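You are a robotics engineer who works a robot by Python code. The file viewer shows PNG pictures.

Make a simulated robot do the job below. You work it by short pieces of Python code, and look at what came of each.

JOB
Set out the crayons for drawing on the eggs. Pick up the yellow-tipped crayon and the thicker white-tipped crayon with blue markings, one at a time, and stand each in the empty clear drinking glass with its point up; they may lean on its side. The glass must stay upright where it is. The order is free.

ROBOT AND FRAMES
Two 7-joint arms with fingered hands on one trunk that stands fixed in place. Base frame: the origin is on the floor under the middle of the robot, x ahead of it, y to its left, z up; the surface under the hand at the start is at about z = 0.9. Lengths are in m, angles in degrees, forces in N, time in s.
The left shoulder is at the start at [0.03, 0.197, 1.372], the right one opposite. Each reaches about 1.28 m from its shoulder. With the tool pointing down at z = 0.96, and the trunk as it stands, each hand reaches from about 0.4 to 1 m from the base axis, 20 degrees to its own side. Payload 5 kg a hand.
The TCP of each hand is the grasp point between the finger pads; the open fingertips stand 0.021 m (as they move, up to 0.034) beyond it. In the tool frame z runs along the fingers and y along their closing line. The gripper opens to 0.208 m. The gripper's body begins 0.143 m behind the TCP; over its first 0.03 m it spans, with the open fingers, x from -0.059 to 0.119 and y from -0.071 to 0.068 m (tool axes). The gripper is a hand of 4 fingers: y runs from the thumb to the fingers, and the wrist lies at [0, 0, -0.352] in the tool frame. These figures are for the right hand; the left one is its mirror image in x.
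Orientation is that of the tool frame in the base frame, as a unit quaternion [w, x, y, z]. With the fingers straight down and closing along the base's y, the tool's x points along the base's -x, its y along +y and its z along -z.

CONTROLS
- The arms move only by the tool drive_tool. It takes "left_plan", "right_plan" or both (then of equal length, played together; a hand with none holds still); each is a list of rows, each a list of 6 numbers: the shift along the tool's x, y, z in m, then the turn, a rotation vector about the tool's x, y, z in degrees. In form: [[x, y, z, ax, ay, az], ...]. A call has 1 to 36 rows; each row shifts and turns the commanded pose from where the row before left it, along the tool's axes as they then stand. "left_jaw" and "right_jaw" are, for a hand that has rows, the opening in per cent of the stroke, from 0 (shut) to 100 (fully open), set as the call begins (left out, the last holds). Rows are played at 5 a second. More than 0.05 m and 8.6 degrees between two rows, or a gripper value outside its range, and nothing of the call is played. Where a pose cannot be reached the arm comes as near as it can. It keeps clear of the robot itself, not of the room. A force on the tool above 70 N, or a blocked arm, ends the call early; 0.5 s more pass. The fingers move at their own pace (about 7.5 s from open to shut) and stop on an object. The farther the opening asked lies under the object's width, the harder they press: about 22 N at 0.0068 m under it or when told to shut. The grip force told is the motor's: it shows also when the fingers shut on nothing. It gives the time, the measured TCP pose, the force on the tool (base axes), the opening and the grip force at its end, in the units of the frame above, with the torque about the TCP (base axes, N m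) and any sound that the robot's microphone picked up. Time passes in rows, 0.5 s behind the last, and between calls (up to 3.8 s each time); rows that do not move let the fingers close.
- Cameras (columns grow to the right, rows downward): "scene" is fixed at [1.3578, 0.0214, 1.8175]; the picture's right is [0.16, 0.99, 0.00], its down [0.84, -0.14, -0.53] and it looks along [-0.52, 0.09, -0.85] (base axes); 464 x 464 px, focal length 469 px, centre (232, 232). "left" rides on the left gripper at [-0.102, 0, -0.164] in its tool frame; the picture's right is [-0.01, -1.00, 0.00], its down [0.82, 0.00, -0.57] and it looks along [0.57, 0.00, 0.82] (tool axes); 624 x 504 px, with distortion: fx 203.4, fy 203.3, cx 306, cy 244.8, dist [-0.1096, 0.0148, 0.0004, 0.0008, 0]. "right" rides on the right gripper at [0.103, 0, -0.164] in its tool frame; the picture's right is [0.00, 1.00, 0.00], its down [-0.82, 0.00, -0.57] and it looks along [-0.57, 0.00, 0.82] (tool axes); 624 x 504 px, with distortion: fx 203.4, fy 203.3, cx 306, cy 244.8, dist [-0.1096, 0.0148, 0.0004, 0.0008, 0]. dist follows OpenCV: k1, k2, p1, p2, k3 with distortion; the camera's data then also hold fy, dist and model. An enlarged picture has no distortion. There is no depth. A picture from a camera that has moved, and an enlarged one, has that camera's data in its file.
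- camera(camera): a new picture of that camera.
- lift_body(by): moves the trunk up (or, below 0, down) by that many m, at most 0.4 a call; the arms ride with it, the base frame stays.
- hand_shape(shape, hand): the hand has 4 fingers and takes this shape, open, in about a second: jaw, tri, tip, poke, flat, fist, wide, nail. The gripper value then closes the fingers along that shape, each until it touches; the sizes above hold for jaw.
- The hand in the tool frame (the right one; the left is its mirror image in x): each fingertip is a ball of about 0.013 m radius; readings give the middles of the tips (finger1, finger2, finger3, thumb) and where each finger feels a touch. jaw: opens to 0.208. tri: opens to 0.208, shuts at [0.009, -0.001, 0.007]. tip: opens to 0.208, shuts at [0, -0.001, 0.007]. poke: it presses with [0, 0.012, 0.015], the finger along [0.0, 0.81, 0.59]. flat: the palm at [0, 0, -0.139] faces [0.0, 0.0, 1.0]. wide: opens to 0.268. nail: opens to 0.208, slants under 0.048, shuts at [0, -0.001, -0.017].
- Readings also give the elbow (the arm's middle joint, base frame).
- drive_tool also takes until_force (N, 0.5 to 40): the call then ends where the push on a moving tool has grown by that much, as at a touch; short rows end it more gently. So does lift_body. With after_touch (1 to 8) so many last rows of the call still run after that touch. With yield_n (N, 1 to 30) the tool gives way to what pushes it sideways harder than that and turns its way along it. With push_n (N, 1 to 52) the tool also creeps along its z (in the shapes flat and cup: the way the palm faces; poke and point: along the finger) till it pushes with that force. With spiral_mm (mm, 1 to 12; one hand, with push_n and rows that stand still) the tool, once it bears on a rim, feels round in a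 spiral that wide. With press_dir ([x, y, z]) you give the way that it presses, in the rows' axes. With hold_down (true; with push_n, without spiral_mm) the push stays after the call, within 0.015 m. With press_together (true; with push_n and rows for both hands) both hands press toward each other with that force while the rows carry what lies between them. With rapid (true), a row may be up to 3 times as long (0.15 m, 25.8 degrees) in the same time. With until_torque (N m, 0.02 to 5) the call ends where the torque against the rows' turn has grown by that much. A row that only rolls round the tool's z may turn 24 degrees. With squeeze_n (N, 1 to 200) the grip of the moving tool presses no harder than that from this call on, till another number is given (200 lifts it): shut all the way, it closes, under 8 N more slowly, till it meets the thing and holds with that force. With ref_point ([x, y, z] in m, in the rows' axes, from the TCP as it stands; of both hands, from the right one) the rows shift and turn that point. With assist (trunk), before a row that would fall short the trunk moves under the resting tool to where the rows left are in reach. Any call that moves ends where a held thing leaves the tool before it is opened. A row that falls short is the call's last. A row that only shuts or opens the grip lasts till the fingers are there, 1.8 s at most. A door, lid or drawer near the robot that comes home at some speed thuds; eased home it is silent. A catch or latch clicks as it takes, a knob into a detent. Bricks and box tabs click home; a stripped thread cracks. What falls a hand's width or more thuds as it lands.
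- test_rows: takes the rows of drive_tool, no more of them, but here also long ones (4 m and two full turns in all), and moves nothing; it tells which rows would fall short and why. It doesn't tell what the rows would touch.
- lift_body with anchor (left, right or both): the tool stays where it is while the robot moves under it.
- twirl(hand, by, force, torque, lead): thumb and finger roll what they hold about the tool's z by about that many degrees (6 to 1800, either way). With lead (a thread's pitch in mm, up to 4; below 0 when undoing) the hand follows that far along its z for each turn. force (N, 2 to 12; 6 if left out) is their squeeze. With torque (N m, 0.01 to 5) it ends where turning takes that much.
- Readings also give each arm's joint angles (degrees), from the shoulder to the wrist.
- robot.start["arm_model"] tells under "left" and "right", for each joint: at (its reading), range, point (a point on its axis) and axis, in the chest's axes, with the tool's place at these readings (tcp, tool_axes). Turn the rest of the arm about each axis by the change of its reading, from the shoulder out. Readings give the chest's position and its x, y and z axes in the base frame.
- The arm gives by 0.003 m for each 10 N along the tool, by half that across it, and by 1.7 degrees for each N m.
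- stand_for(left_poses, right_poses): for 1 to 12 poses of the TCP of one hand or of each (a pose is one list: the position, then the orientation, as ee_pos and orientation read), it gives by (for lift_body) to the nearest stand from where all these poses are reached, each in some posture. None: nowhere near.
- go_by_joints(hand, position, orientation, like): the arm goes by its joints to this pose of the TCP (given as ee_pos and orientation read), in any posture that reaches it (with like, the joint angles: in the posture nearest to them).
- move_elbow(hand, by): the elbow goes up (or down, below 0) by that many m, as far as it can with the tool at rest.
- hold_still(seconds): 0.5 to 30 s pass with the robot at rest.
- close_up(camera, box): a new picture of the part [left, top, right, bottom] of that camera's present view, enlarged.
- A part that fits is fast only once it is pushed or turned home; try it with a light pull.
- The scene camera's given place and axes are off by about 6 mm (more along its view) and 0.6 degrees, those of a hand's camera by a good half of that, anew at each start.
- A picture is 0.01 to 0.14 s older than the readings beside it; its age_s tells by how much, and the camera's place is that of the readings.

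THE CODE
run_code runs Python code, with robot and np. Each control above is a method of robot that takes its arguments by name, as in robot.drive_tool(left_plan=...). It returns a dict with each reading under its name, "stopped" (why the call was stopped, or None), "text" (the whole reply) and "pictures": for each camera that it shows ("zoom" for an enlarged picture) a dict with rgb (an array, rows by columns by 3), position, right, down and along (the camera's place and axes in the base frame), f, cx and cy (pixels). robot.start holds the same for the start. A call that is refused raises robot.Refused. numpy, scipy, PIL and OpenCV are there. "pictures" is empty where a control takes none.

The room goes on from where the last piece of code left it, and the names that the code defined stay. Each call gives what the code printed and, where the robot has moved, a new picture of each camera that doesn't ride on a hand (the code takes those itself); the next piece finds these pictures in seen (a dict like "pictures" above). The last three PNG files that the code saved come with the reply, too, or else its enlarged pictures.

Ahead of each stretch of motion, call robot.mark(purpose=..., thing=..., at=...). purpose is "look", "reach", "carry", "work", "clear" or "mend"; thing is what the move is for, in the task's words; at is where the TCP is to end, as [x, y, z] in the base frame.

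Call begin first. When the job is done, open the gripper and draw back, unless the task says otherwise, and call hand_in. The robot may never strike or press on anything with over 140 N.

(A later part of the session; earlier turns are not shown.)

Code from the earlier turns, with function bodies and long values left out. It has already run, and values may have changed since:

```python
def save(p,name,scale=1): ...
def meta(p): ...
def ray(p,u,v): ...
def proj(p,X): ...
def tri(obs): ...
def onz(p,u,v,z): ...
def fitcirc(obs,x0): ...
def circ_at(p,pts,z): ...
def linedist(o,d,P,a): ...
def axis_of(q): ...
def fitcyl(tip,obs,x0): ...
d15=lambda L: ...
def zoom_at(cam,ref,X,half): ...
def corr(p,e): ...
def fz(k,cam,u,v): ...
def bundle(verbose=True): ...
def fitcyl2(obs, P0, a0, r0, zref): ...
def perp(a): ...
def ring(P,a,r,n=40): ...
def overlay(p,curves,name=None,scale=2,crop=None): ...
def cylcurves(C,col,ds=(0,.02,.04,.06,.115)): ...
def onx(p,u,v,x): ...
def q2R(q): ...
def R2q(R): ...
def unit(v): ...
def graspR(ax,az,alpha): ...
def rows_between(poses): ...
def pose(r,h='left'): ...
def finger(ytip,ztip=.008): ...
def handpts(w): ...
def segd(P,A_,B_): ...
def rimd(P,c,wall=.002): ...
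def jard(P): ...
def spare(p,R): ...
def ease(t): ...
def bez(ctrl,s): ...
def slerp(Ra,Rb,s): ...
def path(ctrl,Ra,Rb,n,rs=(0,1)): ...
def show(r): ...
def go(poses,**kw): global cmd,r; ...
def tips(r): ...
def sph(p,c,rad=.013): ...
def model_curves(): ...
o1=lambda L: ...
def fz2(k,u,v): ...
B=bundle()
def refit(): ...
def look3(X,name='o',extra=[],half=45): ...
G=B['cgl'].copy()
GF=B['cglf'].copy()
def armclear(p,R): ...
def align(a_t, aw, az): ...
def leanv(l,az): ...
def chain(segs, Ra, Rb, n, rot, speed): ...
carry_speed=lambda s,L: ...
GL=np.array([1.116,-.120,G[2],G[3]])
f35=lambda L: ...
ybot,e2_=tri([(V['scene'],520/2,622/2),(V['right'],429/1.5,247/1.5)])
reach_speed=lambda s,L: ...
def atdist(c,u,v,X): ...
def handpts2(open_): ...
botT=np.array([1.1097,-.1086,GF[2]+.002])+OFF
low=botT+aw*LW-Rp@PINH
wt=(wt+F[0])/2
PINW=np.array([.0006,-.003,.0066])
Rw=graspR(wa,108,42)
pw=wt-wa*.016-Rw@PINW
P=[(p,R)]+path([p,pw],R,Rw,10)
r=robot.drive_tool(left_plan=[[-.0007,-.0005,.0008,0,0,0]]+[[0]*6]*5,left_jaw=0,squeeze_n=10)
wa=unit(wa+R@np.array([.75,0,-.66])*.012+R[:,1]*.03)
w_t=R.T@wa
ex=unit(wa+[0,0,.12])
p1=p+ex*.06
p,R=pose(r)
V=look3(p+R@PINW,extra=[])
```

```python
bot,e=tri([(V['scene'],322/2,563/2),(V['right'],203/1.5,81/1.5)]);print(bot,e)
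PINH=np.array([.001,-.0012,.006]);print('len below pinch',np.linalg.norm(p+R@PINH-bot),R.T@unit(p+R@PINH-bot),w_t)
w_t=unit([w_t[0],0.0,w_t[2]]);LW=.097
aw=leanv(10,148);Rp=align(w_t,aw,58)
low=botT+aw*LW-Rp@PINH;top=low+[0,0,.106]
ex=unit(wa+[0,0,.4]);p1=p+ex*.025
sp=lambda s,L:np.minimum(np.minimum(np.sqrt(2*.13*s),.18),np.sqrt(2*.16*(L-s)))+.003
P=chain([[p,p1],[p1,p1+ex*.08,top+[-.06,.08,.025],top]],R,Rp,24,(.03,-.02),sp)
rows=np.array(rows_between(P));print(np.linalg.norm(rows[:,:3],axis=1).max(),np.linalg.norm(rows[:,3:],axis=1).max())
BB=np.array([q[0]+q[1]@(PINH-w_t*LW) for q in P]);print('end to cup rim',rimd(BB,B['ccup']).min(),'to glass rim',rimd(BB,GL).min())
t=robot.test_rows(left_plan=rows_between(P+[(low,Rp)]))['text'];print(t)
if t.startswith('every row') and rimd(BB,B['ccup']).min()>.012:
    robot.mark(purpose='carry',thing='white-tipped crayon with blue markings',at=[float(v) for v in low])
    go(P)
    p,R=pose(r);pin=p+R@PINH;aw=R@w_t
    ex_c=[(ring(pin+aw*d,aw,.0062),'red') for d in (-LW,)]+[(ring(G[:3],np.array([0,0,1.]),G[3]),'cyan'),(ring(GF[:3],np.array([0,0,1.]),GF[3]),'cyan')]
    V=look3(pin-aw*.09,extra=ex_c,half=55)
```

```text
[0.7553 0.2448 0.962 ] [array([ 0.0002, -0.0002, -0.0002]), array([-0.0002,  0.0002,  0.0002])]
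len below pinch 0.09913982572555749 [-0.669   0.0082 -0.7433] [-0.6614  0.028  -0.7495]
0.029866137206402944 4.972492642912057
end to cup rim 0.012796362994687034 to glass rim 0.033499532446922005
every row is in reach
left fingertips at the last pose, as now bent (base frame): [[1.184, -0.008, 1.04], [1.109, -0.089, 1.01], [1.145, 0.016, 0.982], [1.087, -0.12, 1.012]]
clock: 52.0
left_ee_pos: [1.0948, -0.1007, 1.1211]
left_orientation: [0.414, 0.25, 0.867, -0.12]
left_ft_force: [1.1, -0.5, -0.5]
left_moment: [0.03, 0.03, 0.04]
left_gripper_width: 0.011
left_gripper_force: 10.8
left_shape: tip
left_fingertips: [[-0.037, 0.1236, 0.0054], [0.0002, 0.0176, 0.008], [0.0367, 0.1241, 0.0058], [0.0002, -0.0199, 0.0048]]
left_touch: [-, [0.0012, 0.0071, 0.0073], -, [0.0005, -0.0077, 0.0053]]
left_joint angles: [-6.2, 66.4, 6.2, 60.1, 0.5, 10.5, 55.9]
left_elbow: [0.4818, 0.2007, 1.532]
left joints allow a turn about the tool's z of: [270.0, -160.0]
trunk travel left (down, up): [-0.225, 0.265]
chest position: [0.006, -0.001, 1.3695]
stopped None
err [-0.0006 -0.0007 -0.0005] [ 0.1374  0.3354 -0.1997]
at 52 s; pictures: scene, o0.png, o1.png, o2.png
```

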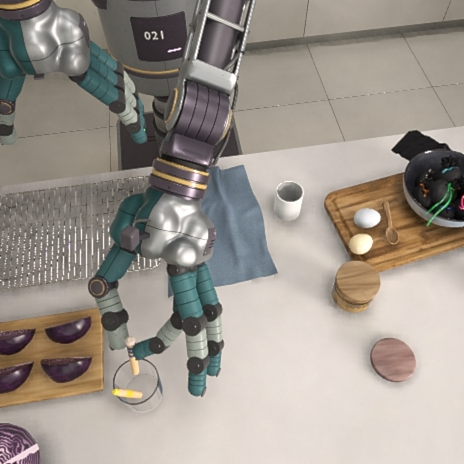

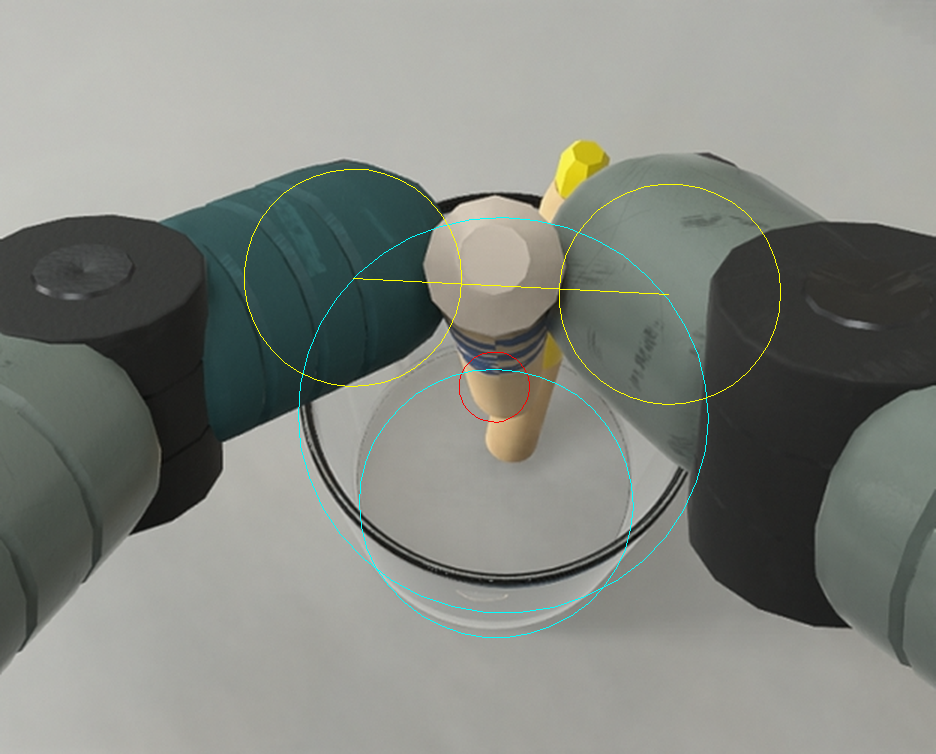

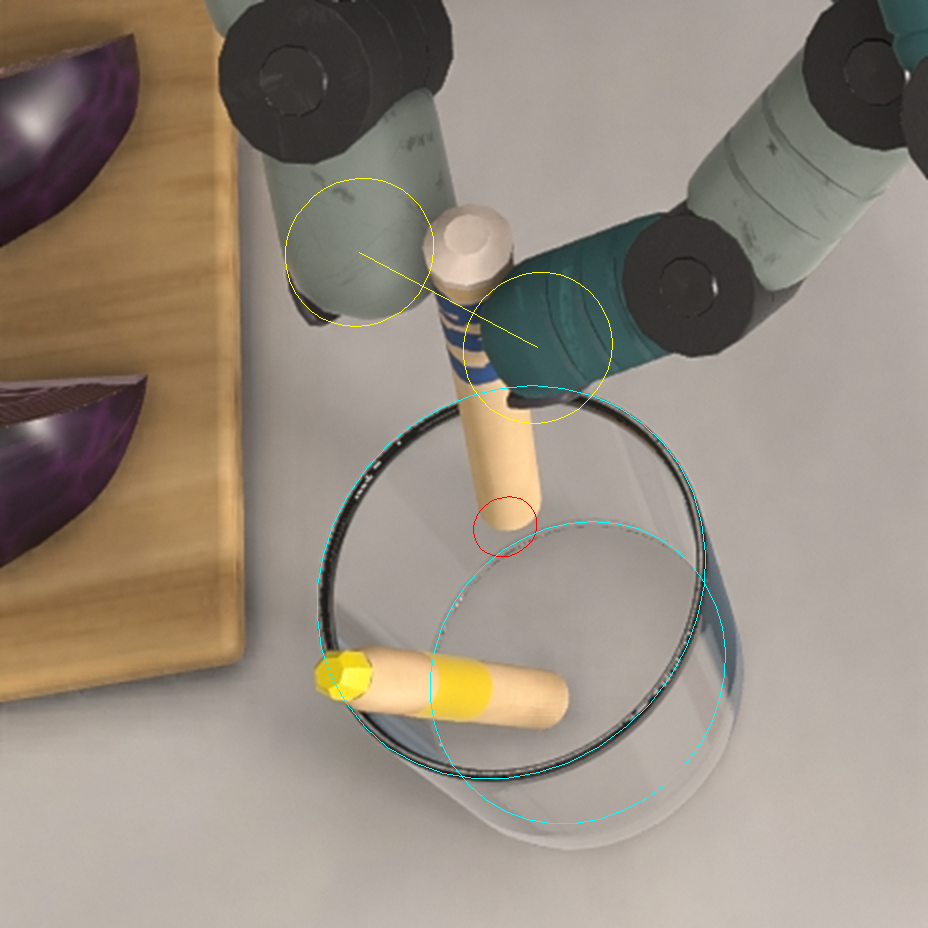

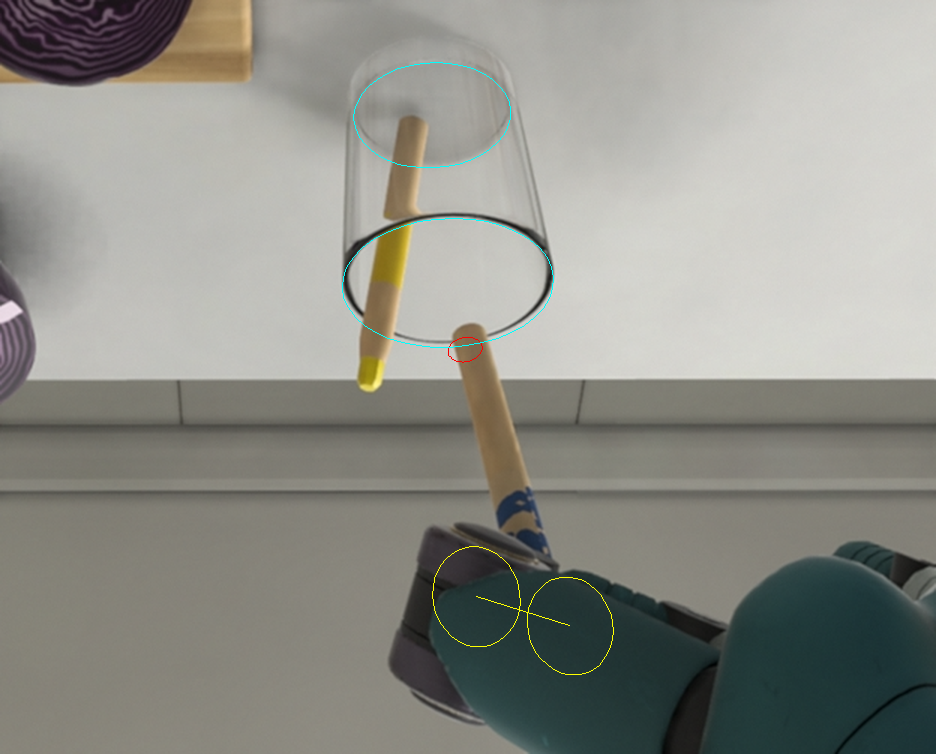

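```python
bot,e=tri([(V['scene'],509/2,500/2),(V['right'],469/1.5,337/1.5)]);print('bottom',bot,e)
goal=np.array([1.1092,-.1092,GF[2]+.0015]);d=goal-bot;low=p+d;print('move',d)
print('rim clearance',[round(1000*(rimd(low+H[:,:3]@R.T,GL)-H[:,3]).min(),1) for H in (handpts2(0),handpts2(.018))],'shaft to rim',(rimd(goal+aw*np.linspace(0,.1,50)[:,None],G)-.007).min(),'to yellow end',np.linalg.norm(goal-ybot))
assert np.linalg.norm(d[:2])<.01 and -.112<d[2]<-.1
robot.mark(purpose='carry',thing='white-tipped crayon with blue markings',at=[float(v) for v in low])
go(path([p,np.r_[low[:2],p[2]-.04],low],R,R,12),until_force=3)
p,R=pose(r);pin=p+R@PINH;print(pin)
V=look3(np.r_[G[:2],.97],extra=[(ring(G[:3],np.array([0,0,1.]),G[3]),'cyan'),(ring(GF[:3],np.array([0,0,1.]),GF[3]),'cyan')],half=55)
```

```text
bottom [ 1.1057 -0.1117  1.0196] [array([-0.    ,  0.0002, -0.    ]), array([ 0.    , -0.0002,  0.    ])]
move [ 0.0035  0.0025 -0.1046]
rim clearance [np.float64(6.0), np.float64(5.0)] shaft to rim 0.009102878829631532 to yellow end 0.018422423210308524
clock: 56.9
left_ee_pos: [1.0985, -0.0974, 1.0155]
left_orientation: [0.414, 0.25, 0.867, -0.12]
left_ft_force: [0.4, -0.3, 0.0]
left_moment: [-0.04, -0.04, -0.02]
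left_gripper_width: 0.011
left_gripper_force: 9.8
left_shape: tip
left_fingertips: [[-0.037, 0.1236, 0.0054], [0.0002, 0.0176, 0.008], [0.0367, 0.1241, 0.0058], [0.0002, -0.0199, 0.0048]]
left_touch: [-, [0.0009, 0.0072, 0.0066], -, [0.0009, -0.0075, 0.0053]]
left_joint angles: [-1.9, 75.1, 10.0, 56.2, -0.3, 6.4, 51.0]
left_elbow: [0.5039, 0.2066, 1.4563]
left joints allow a turn about the tool's z of: [270.0, -170.0]
trunk travel left (down, up): [-0.225, 0.265]
chest position: [0.0061, -0.0011, 1.3695]
stopped None
err [ 0.0002  0.0008 -0.001 ] [0. 0. 0.]
[ 1.1013 -0.1006  1.011 ]
at 57 s; pictures: scene, o0.png, o1.png, o2.png
```

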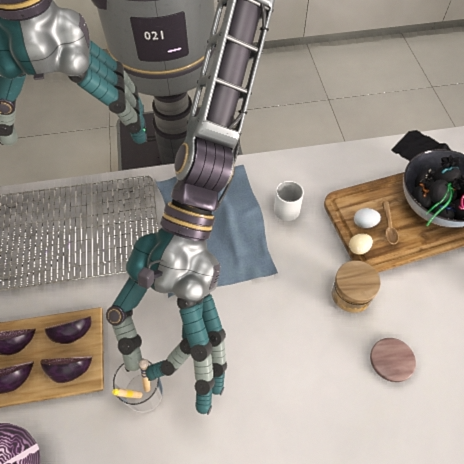

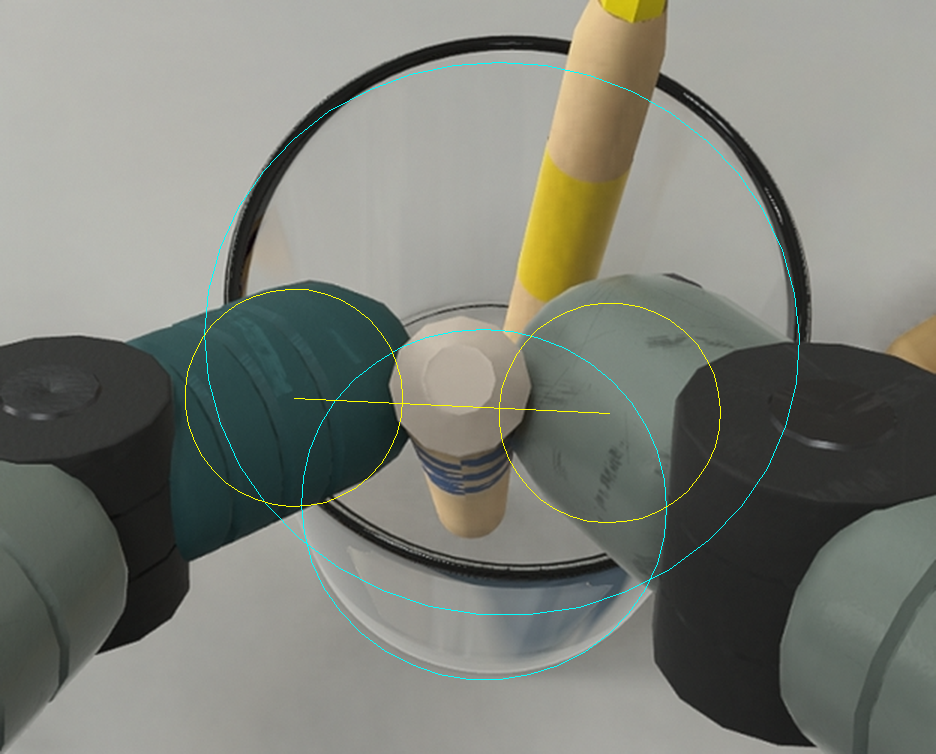

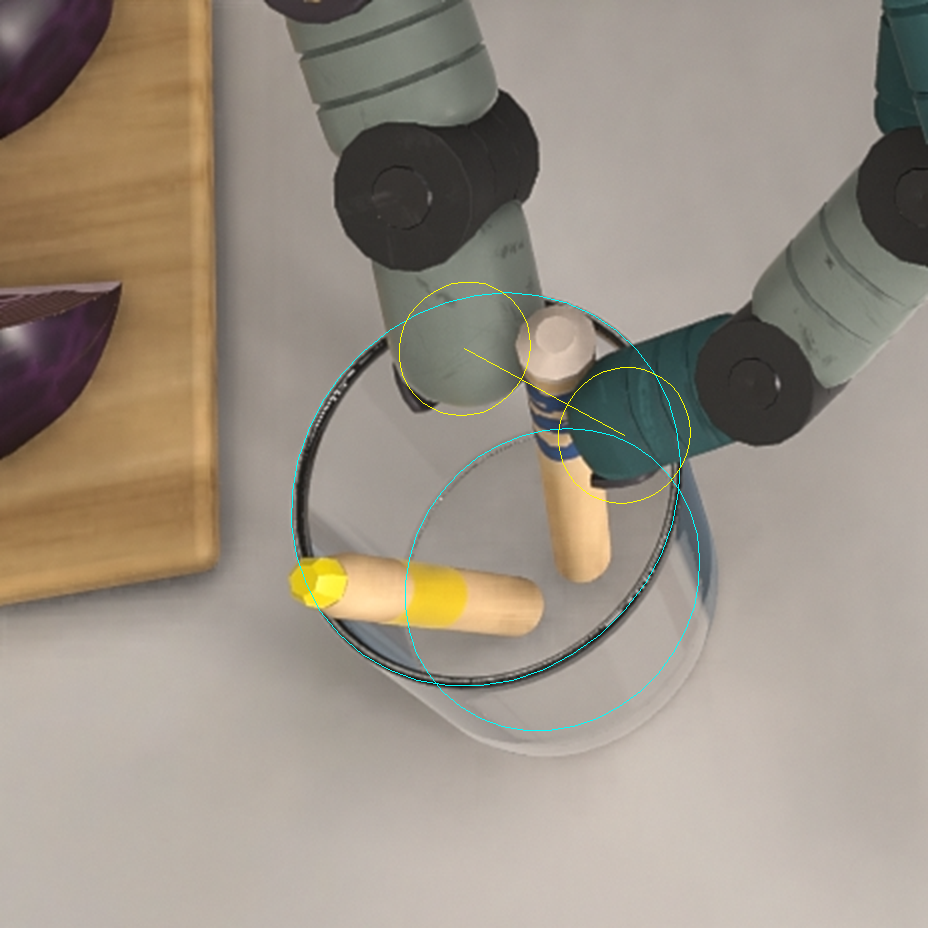

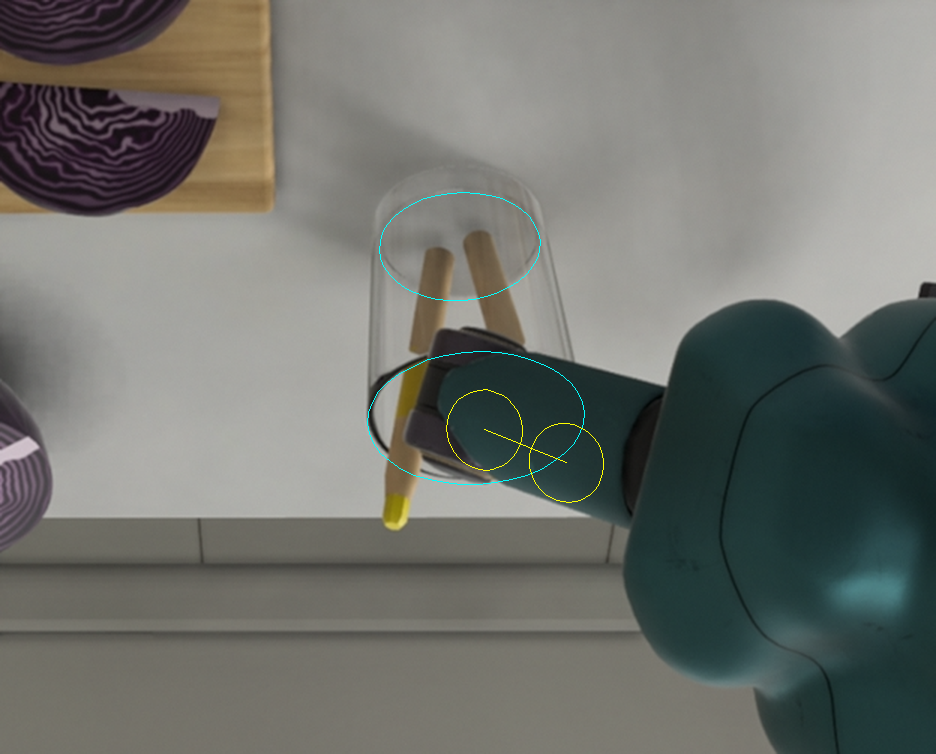

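```python
wb,_=tri([(V['scene'],581/2,556/2),(V['right'],477/1.5,241/1.5)]);yb,_=tri([(V['scene'],516/2,607/2),(V['right'],439/1.5,257/1.5)]);print(wb,yb)
assert wb[2]-yb[2]<.004
end=p+np.array([-.09,.10,.15])
robot.mark(purpose='clear',thing='white-tipped crayon with blue markings',at=[float(v) for v in end])
P=[(p,R)]*2+path([p,p+[0,0,.08],p+[-.01,.01,.125],end],R,R,14)
print(robot.test_rows(left_plan=rows_between(P))['text'],min(armclear(*q)[0] for q in P))
go(P,left_jaw=100)
V=look3(np.r_[G[:2],.97],extra=[(ring(G[:3],np.array([0,0,1.]),G[3]),'cyan')],half=50)
```

```text
[ 1.109  -0.1099  0.9131] [ 1.1178 -0.1248  0.9138]
every row is in reach
left fingertips at the last pose, as now bent (base frame): [[1.097, 0.093, 1.19], [1.022, 0.013, 1.16], [1.058, 0.117, 1.133], [1.001, -0.017, 1.162]] 0.050191058761663396
clock: 63.1
left_ee_pos: [1.0083, 0.0021, 1.1666]
left_orientation: [0.416, 0.248, 0.867, -0.119]
left_ft_force: [0.3, 0.0, -0.3]
left_moment: [-0.02, -0.01, -0.02]
left_gripper_width: 0.2077
left_gripper_force: 0.1
left_shape: tip
left_fingertips: [[-0.0378, 0.1645, -0.0201], [0.0005, 0.1171, 0.0073], [0.0366, 0.1604, -0.0161], [0.0007, -0.1203, 0.0059]]
left_joint angles: [4.2, 50.4, 12.9, 84.2, 1.0, 3.7, 49.2]
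left_elbow: [0.4203, 0.3069, 1.6235]
left joints allow a turn about the tool's z of: [290.0, -190.0]
trunk travel left (down, up): [-0.225, 0.265]
chest position: [0.0066, -0.0001, 1.3693]
stopped None
err [-0.0002 -0.0005  0.0011] [-0.0528 -0.1998  0.2736]
at 63 s; pictures: scene, o0.png, o1.png, o2.png
```

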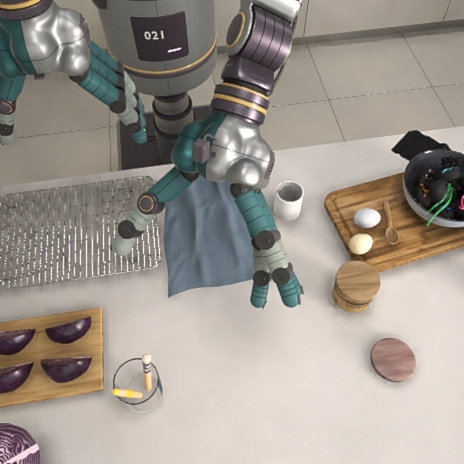

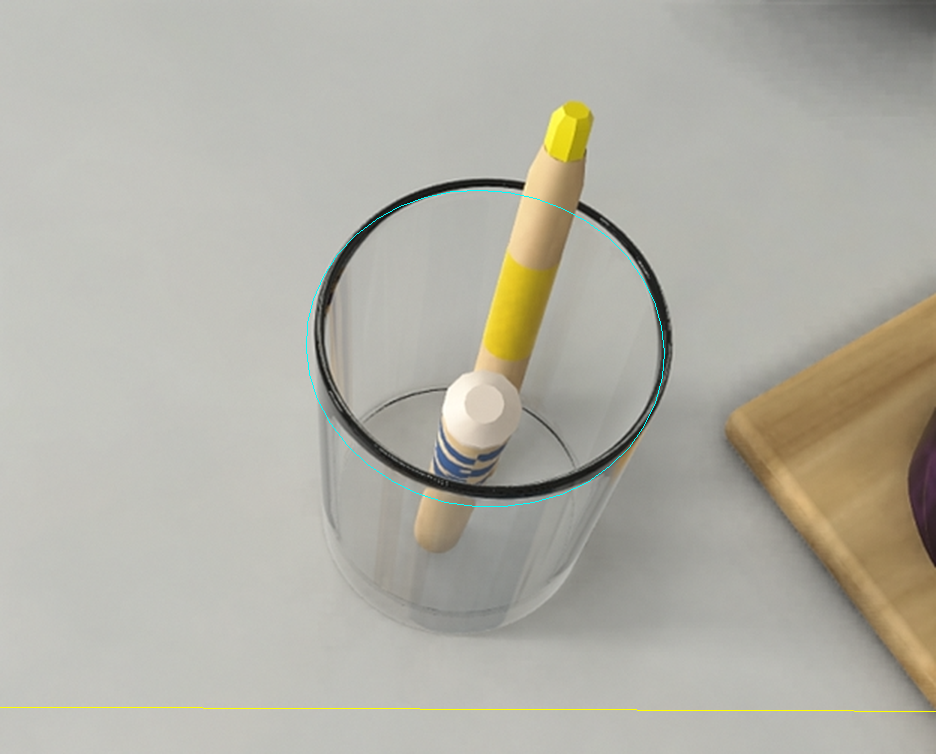

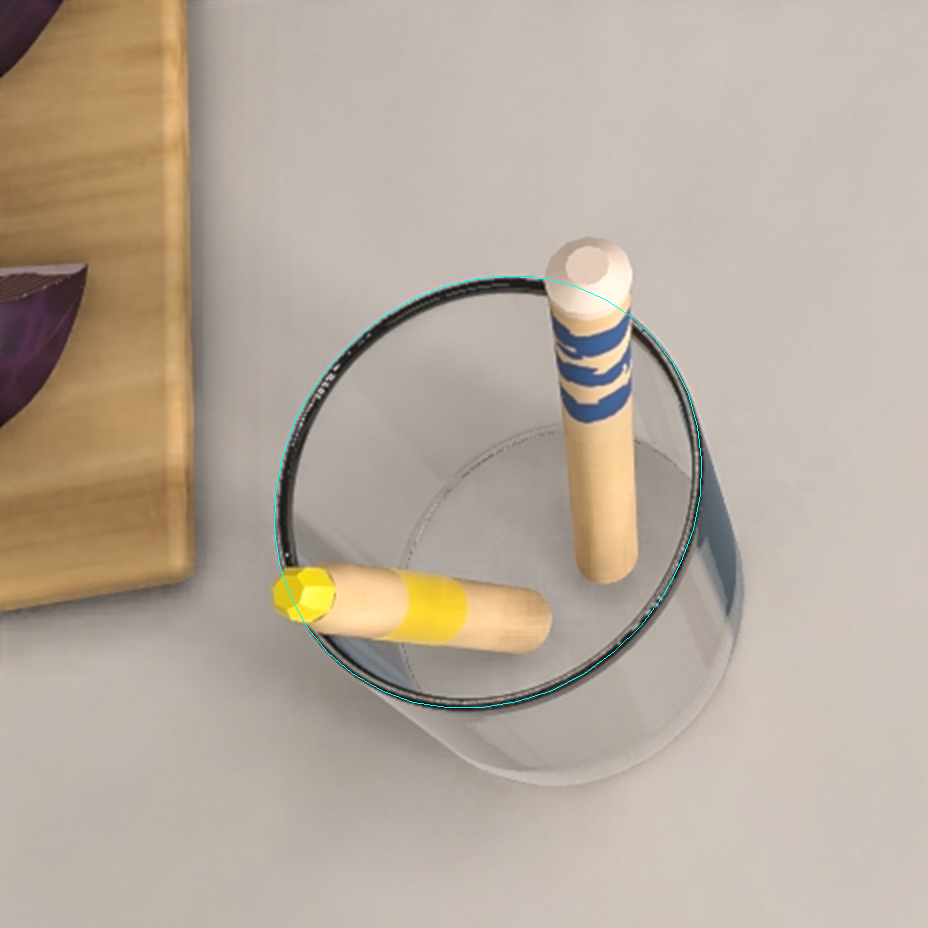

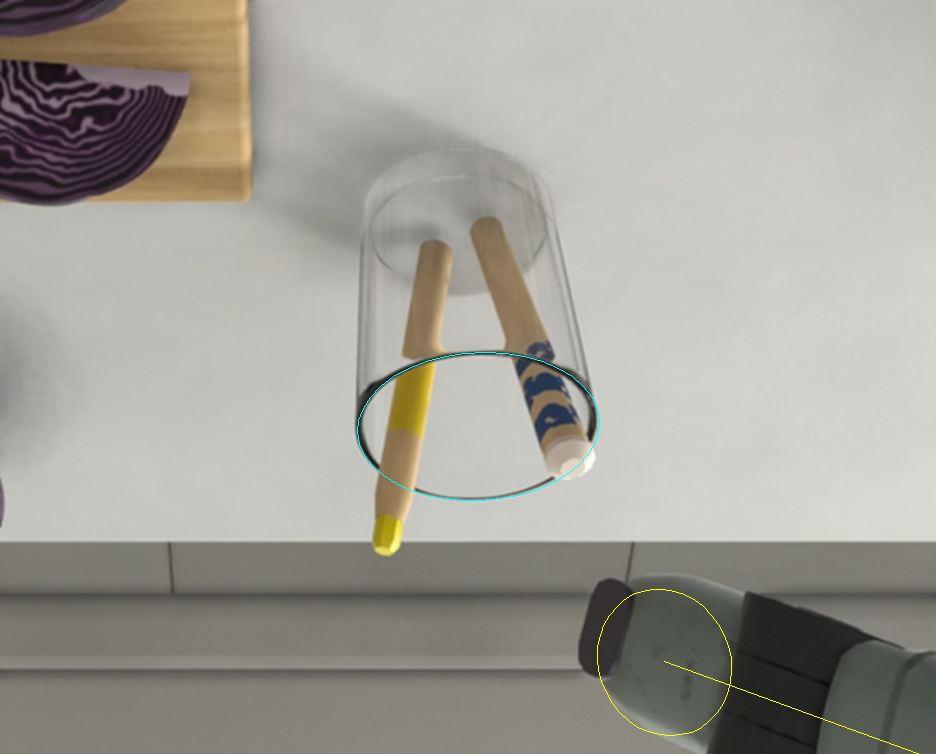

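Request:
hand_in()

```text
Handed in.
```

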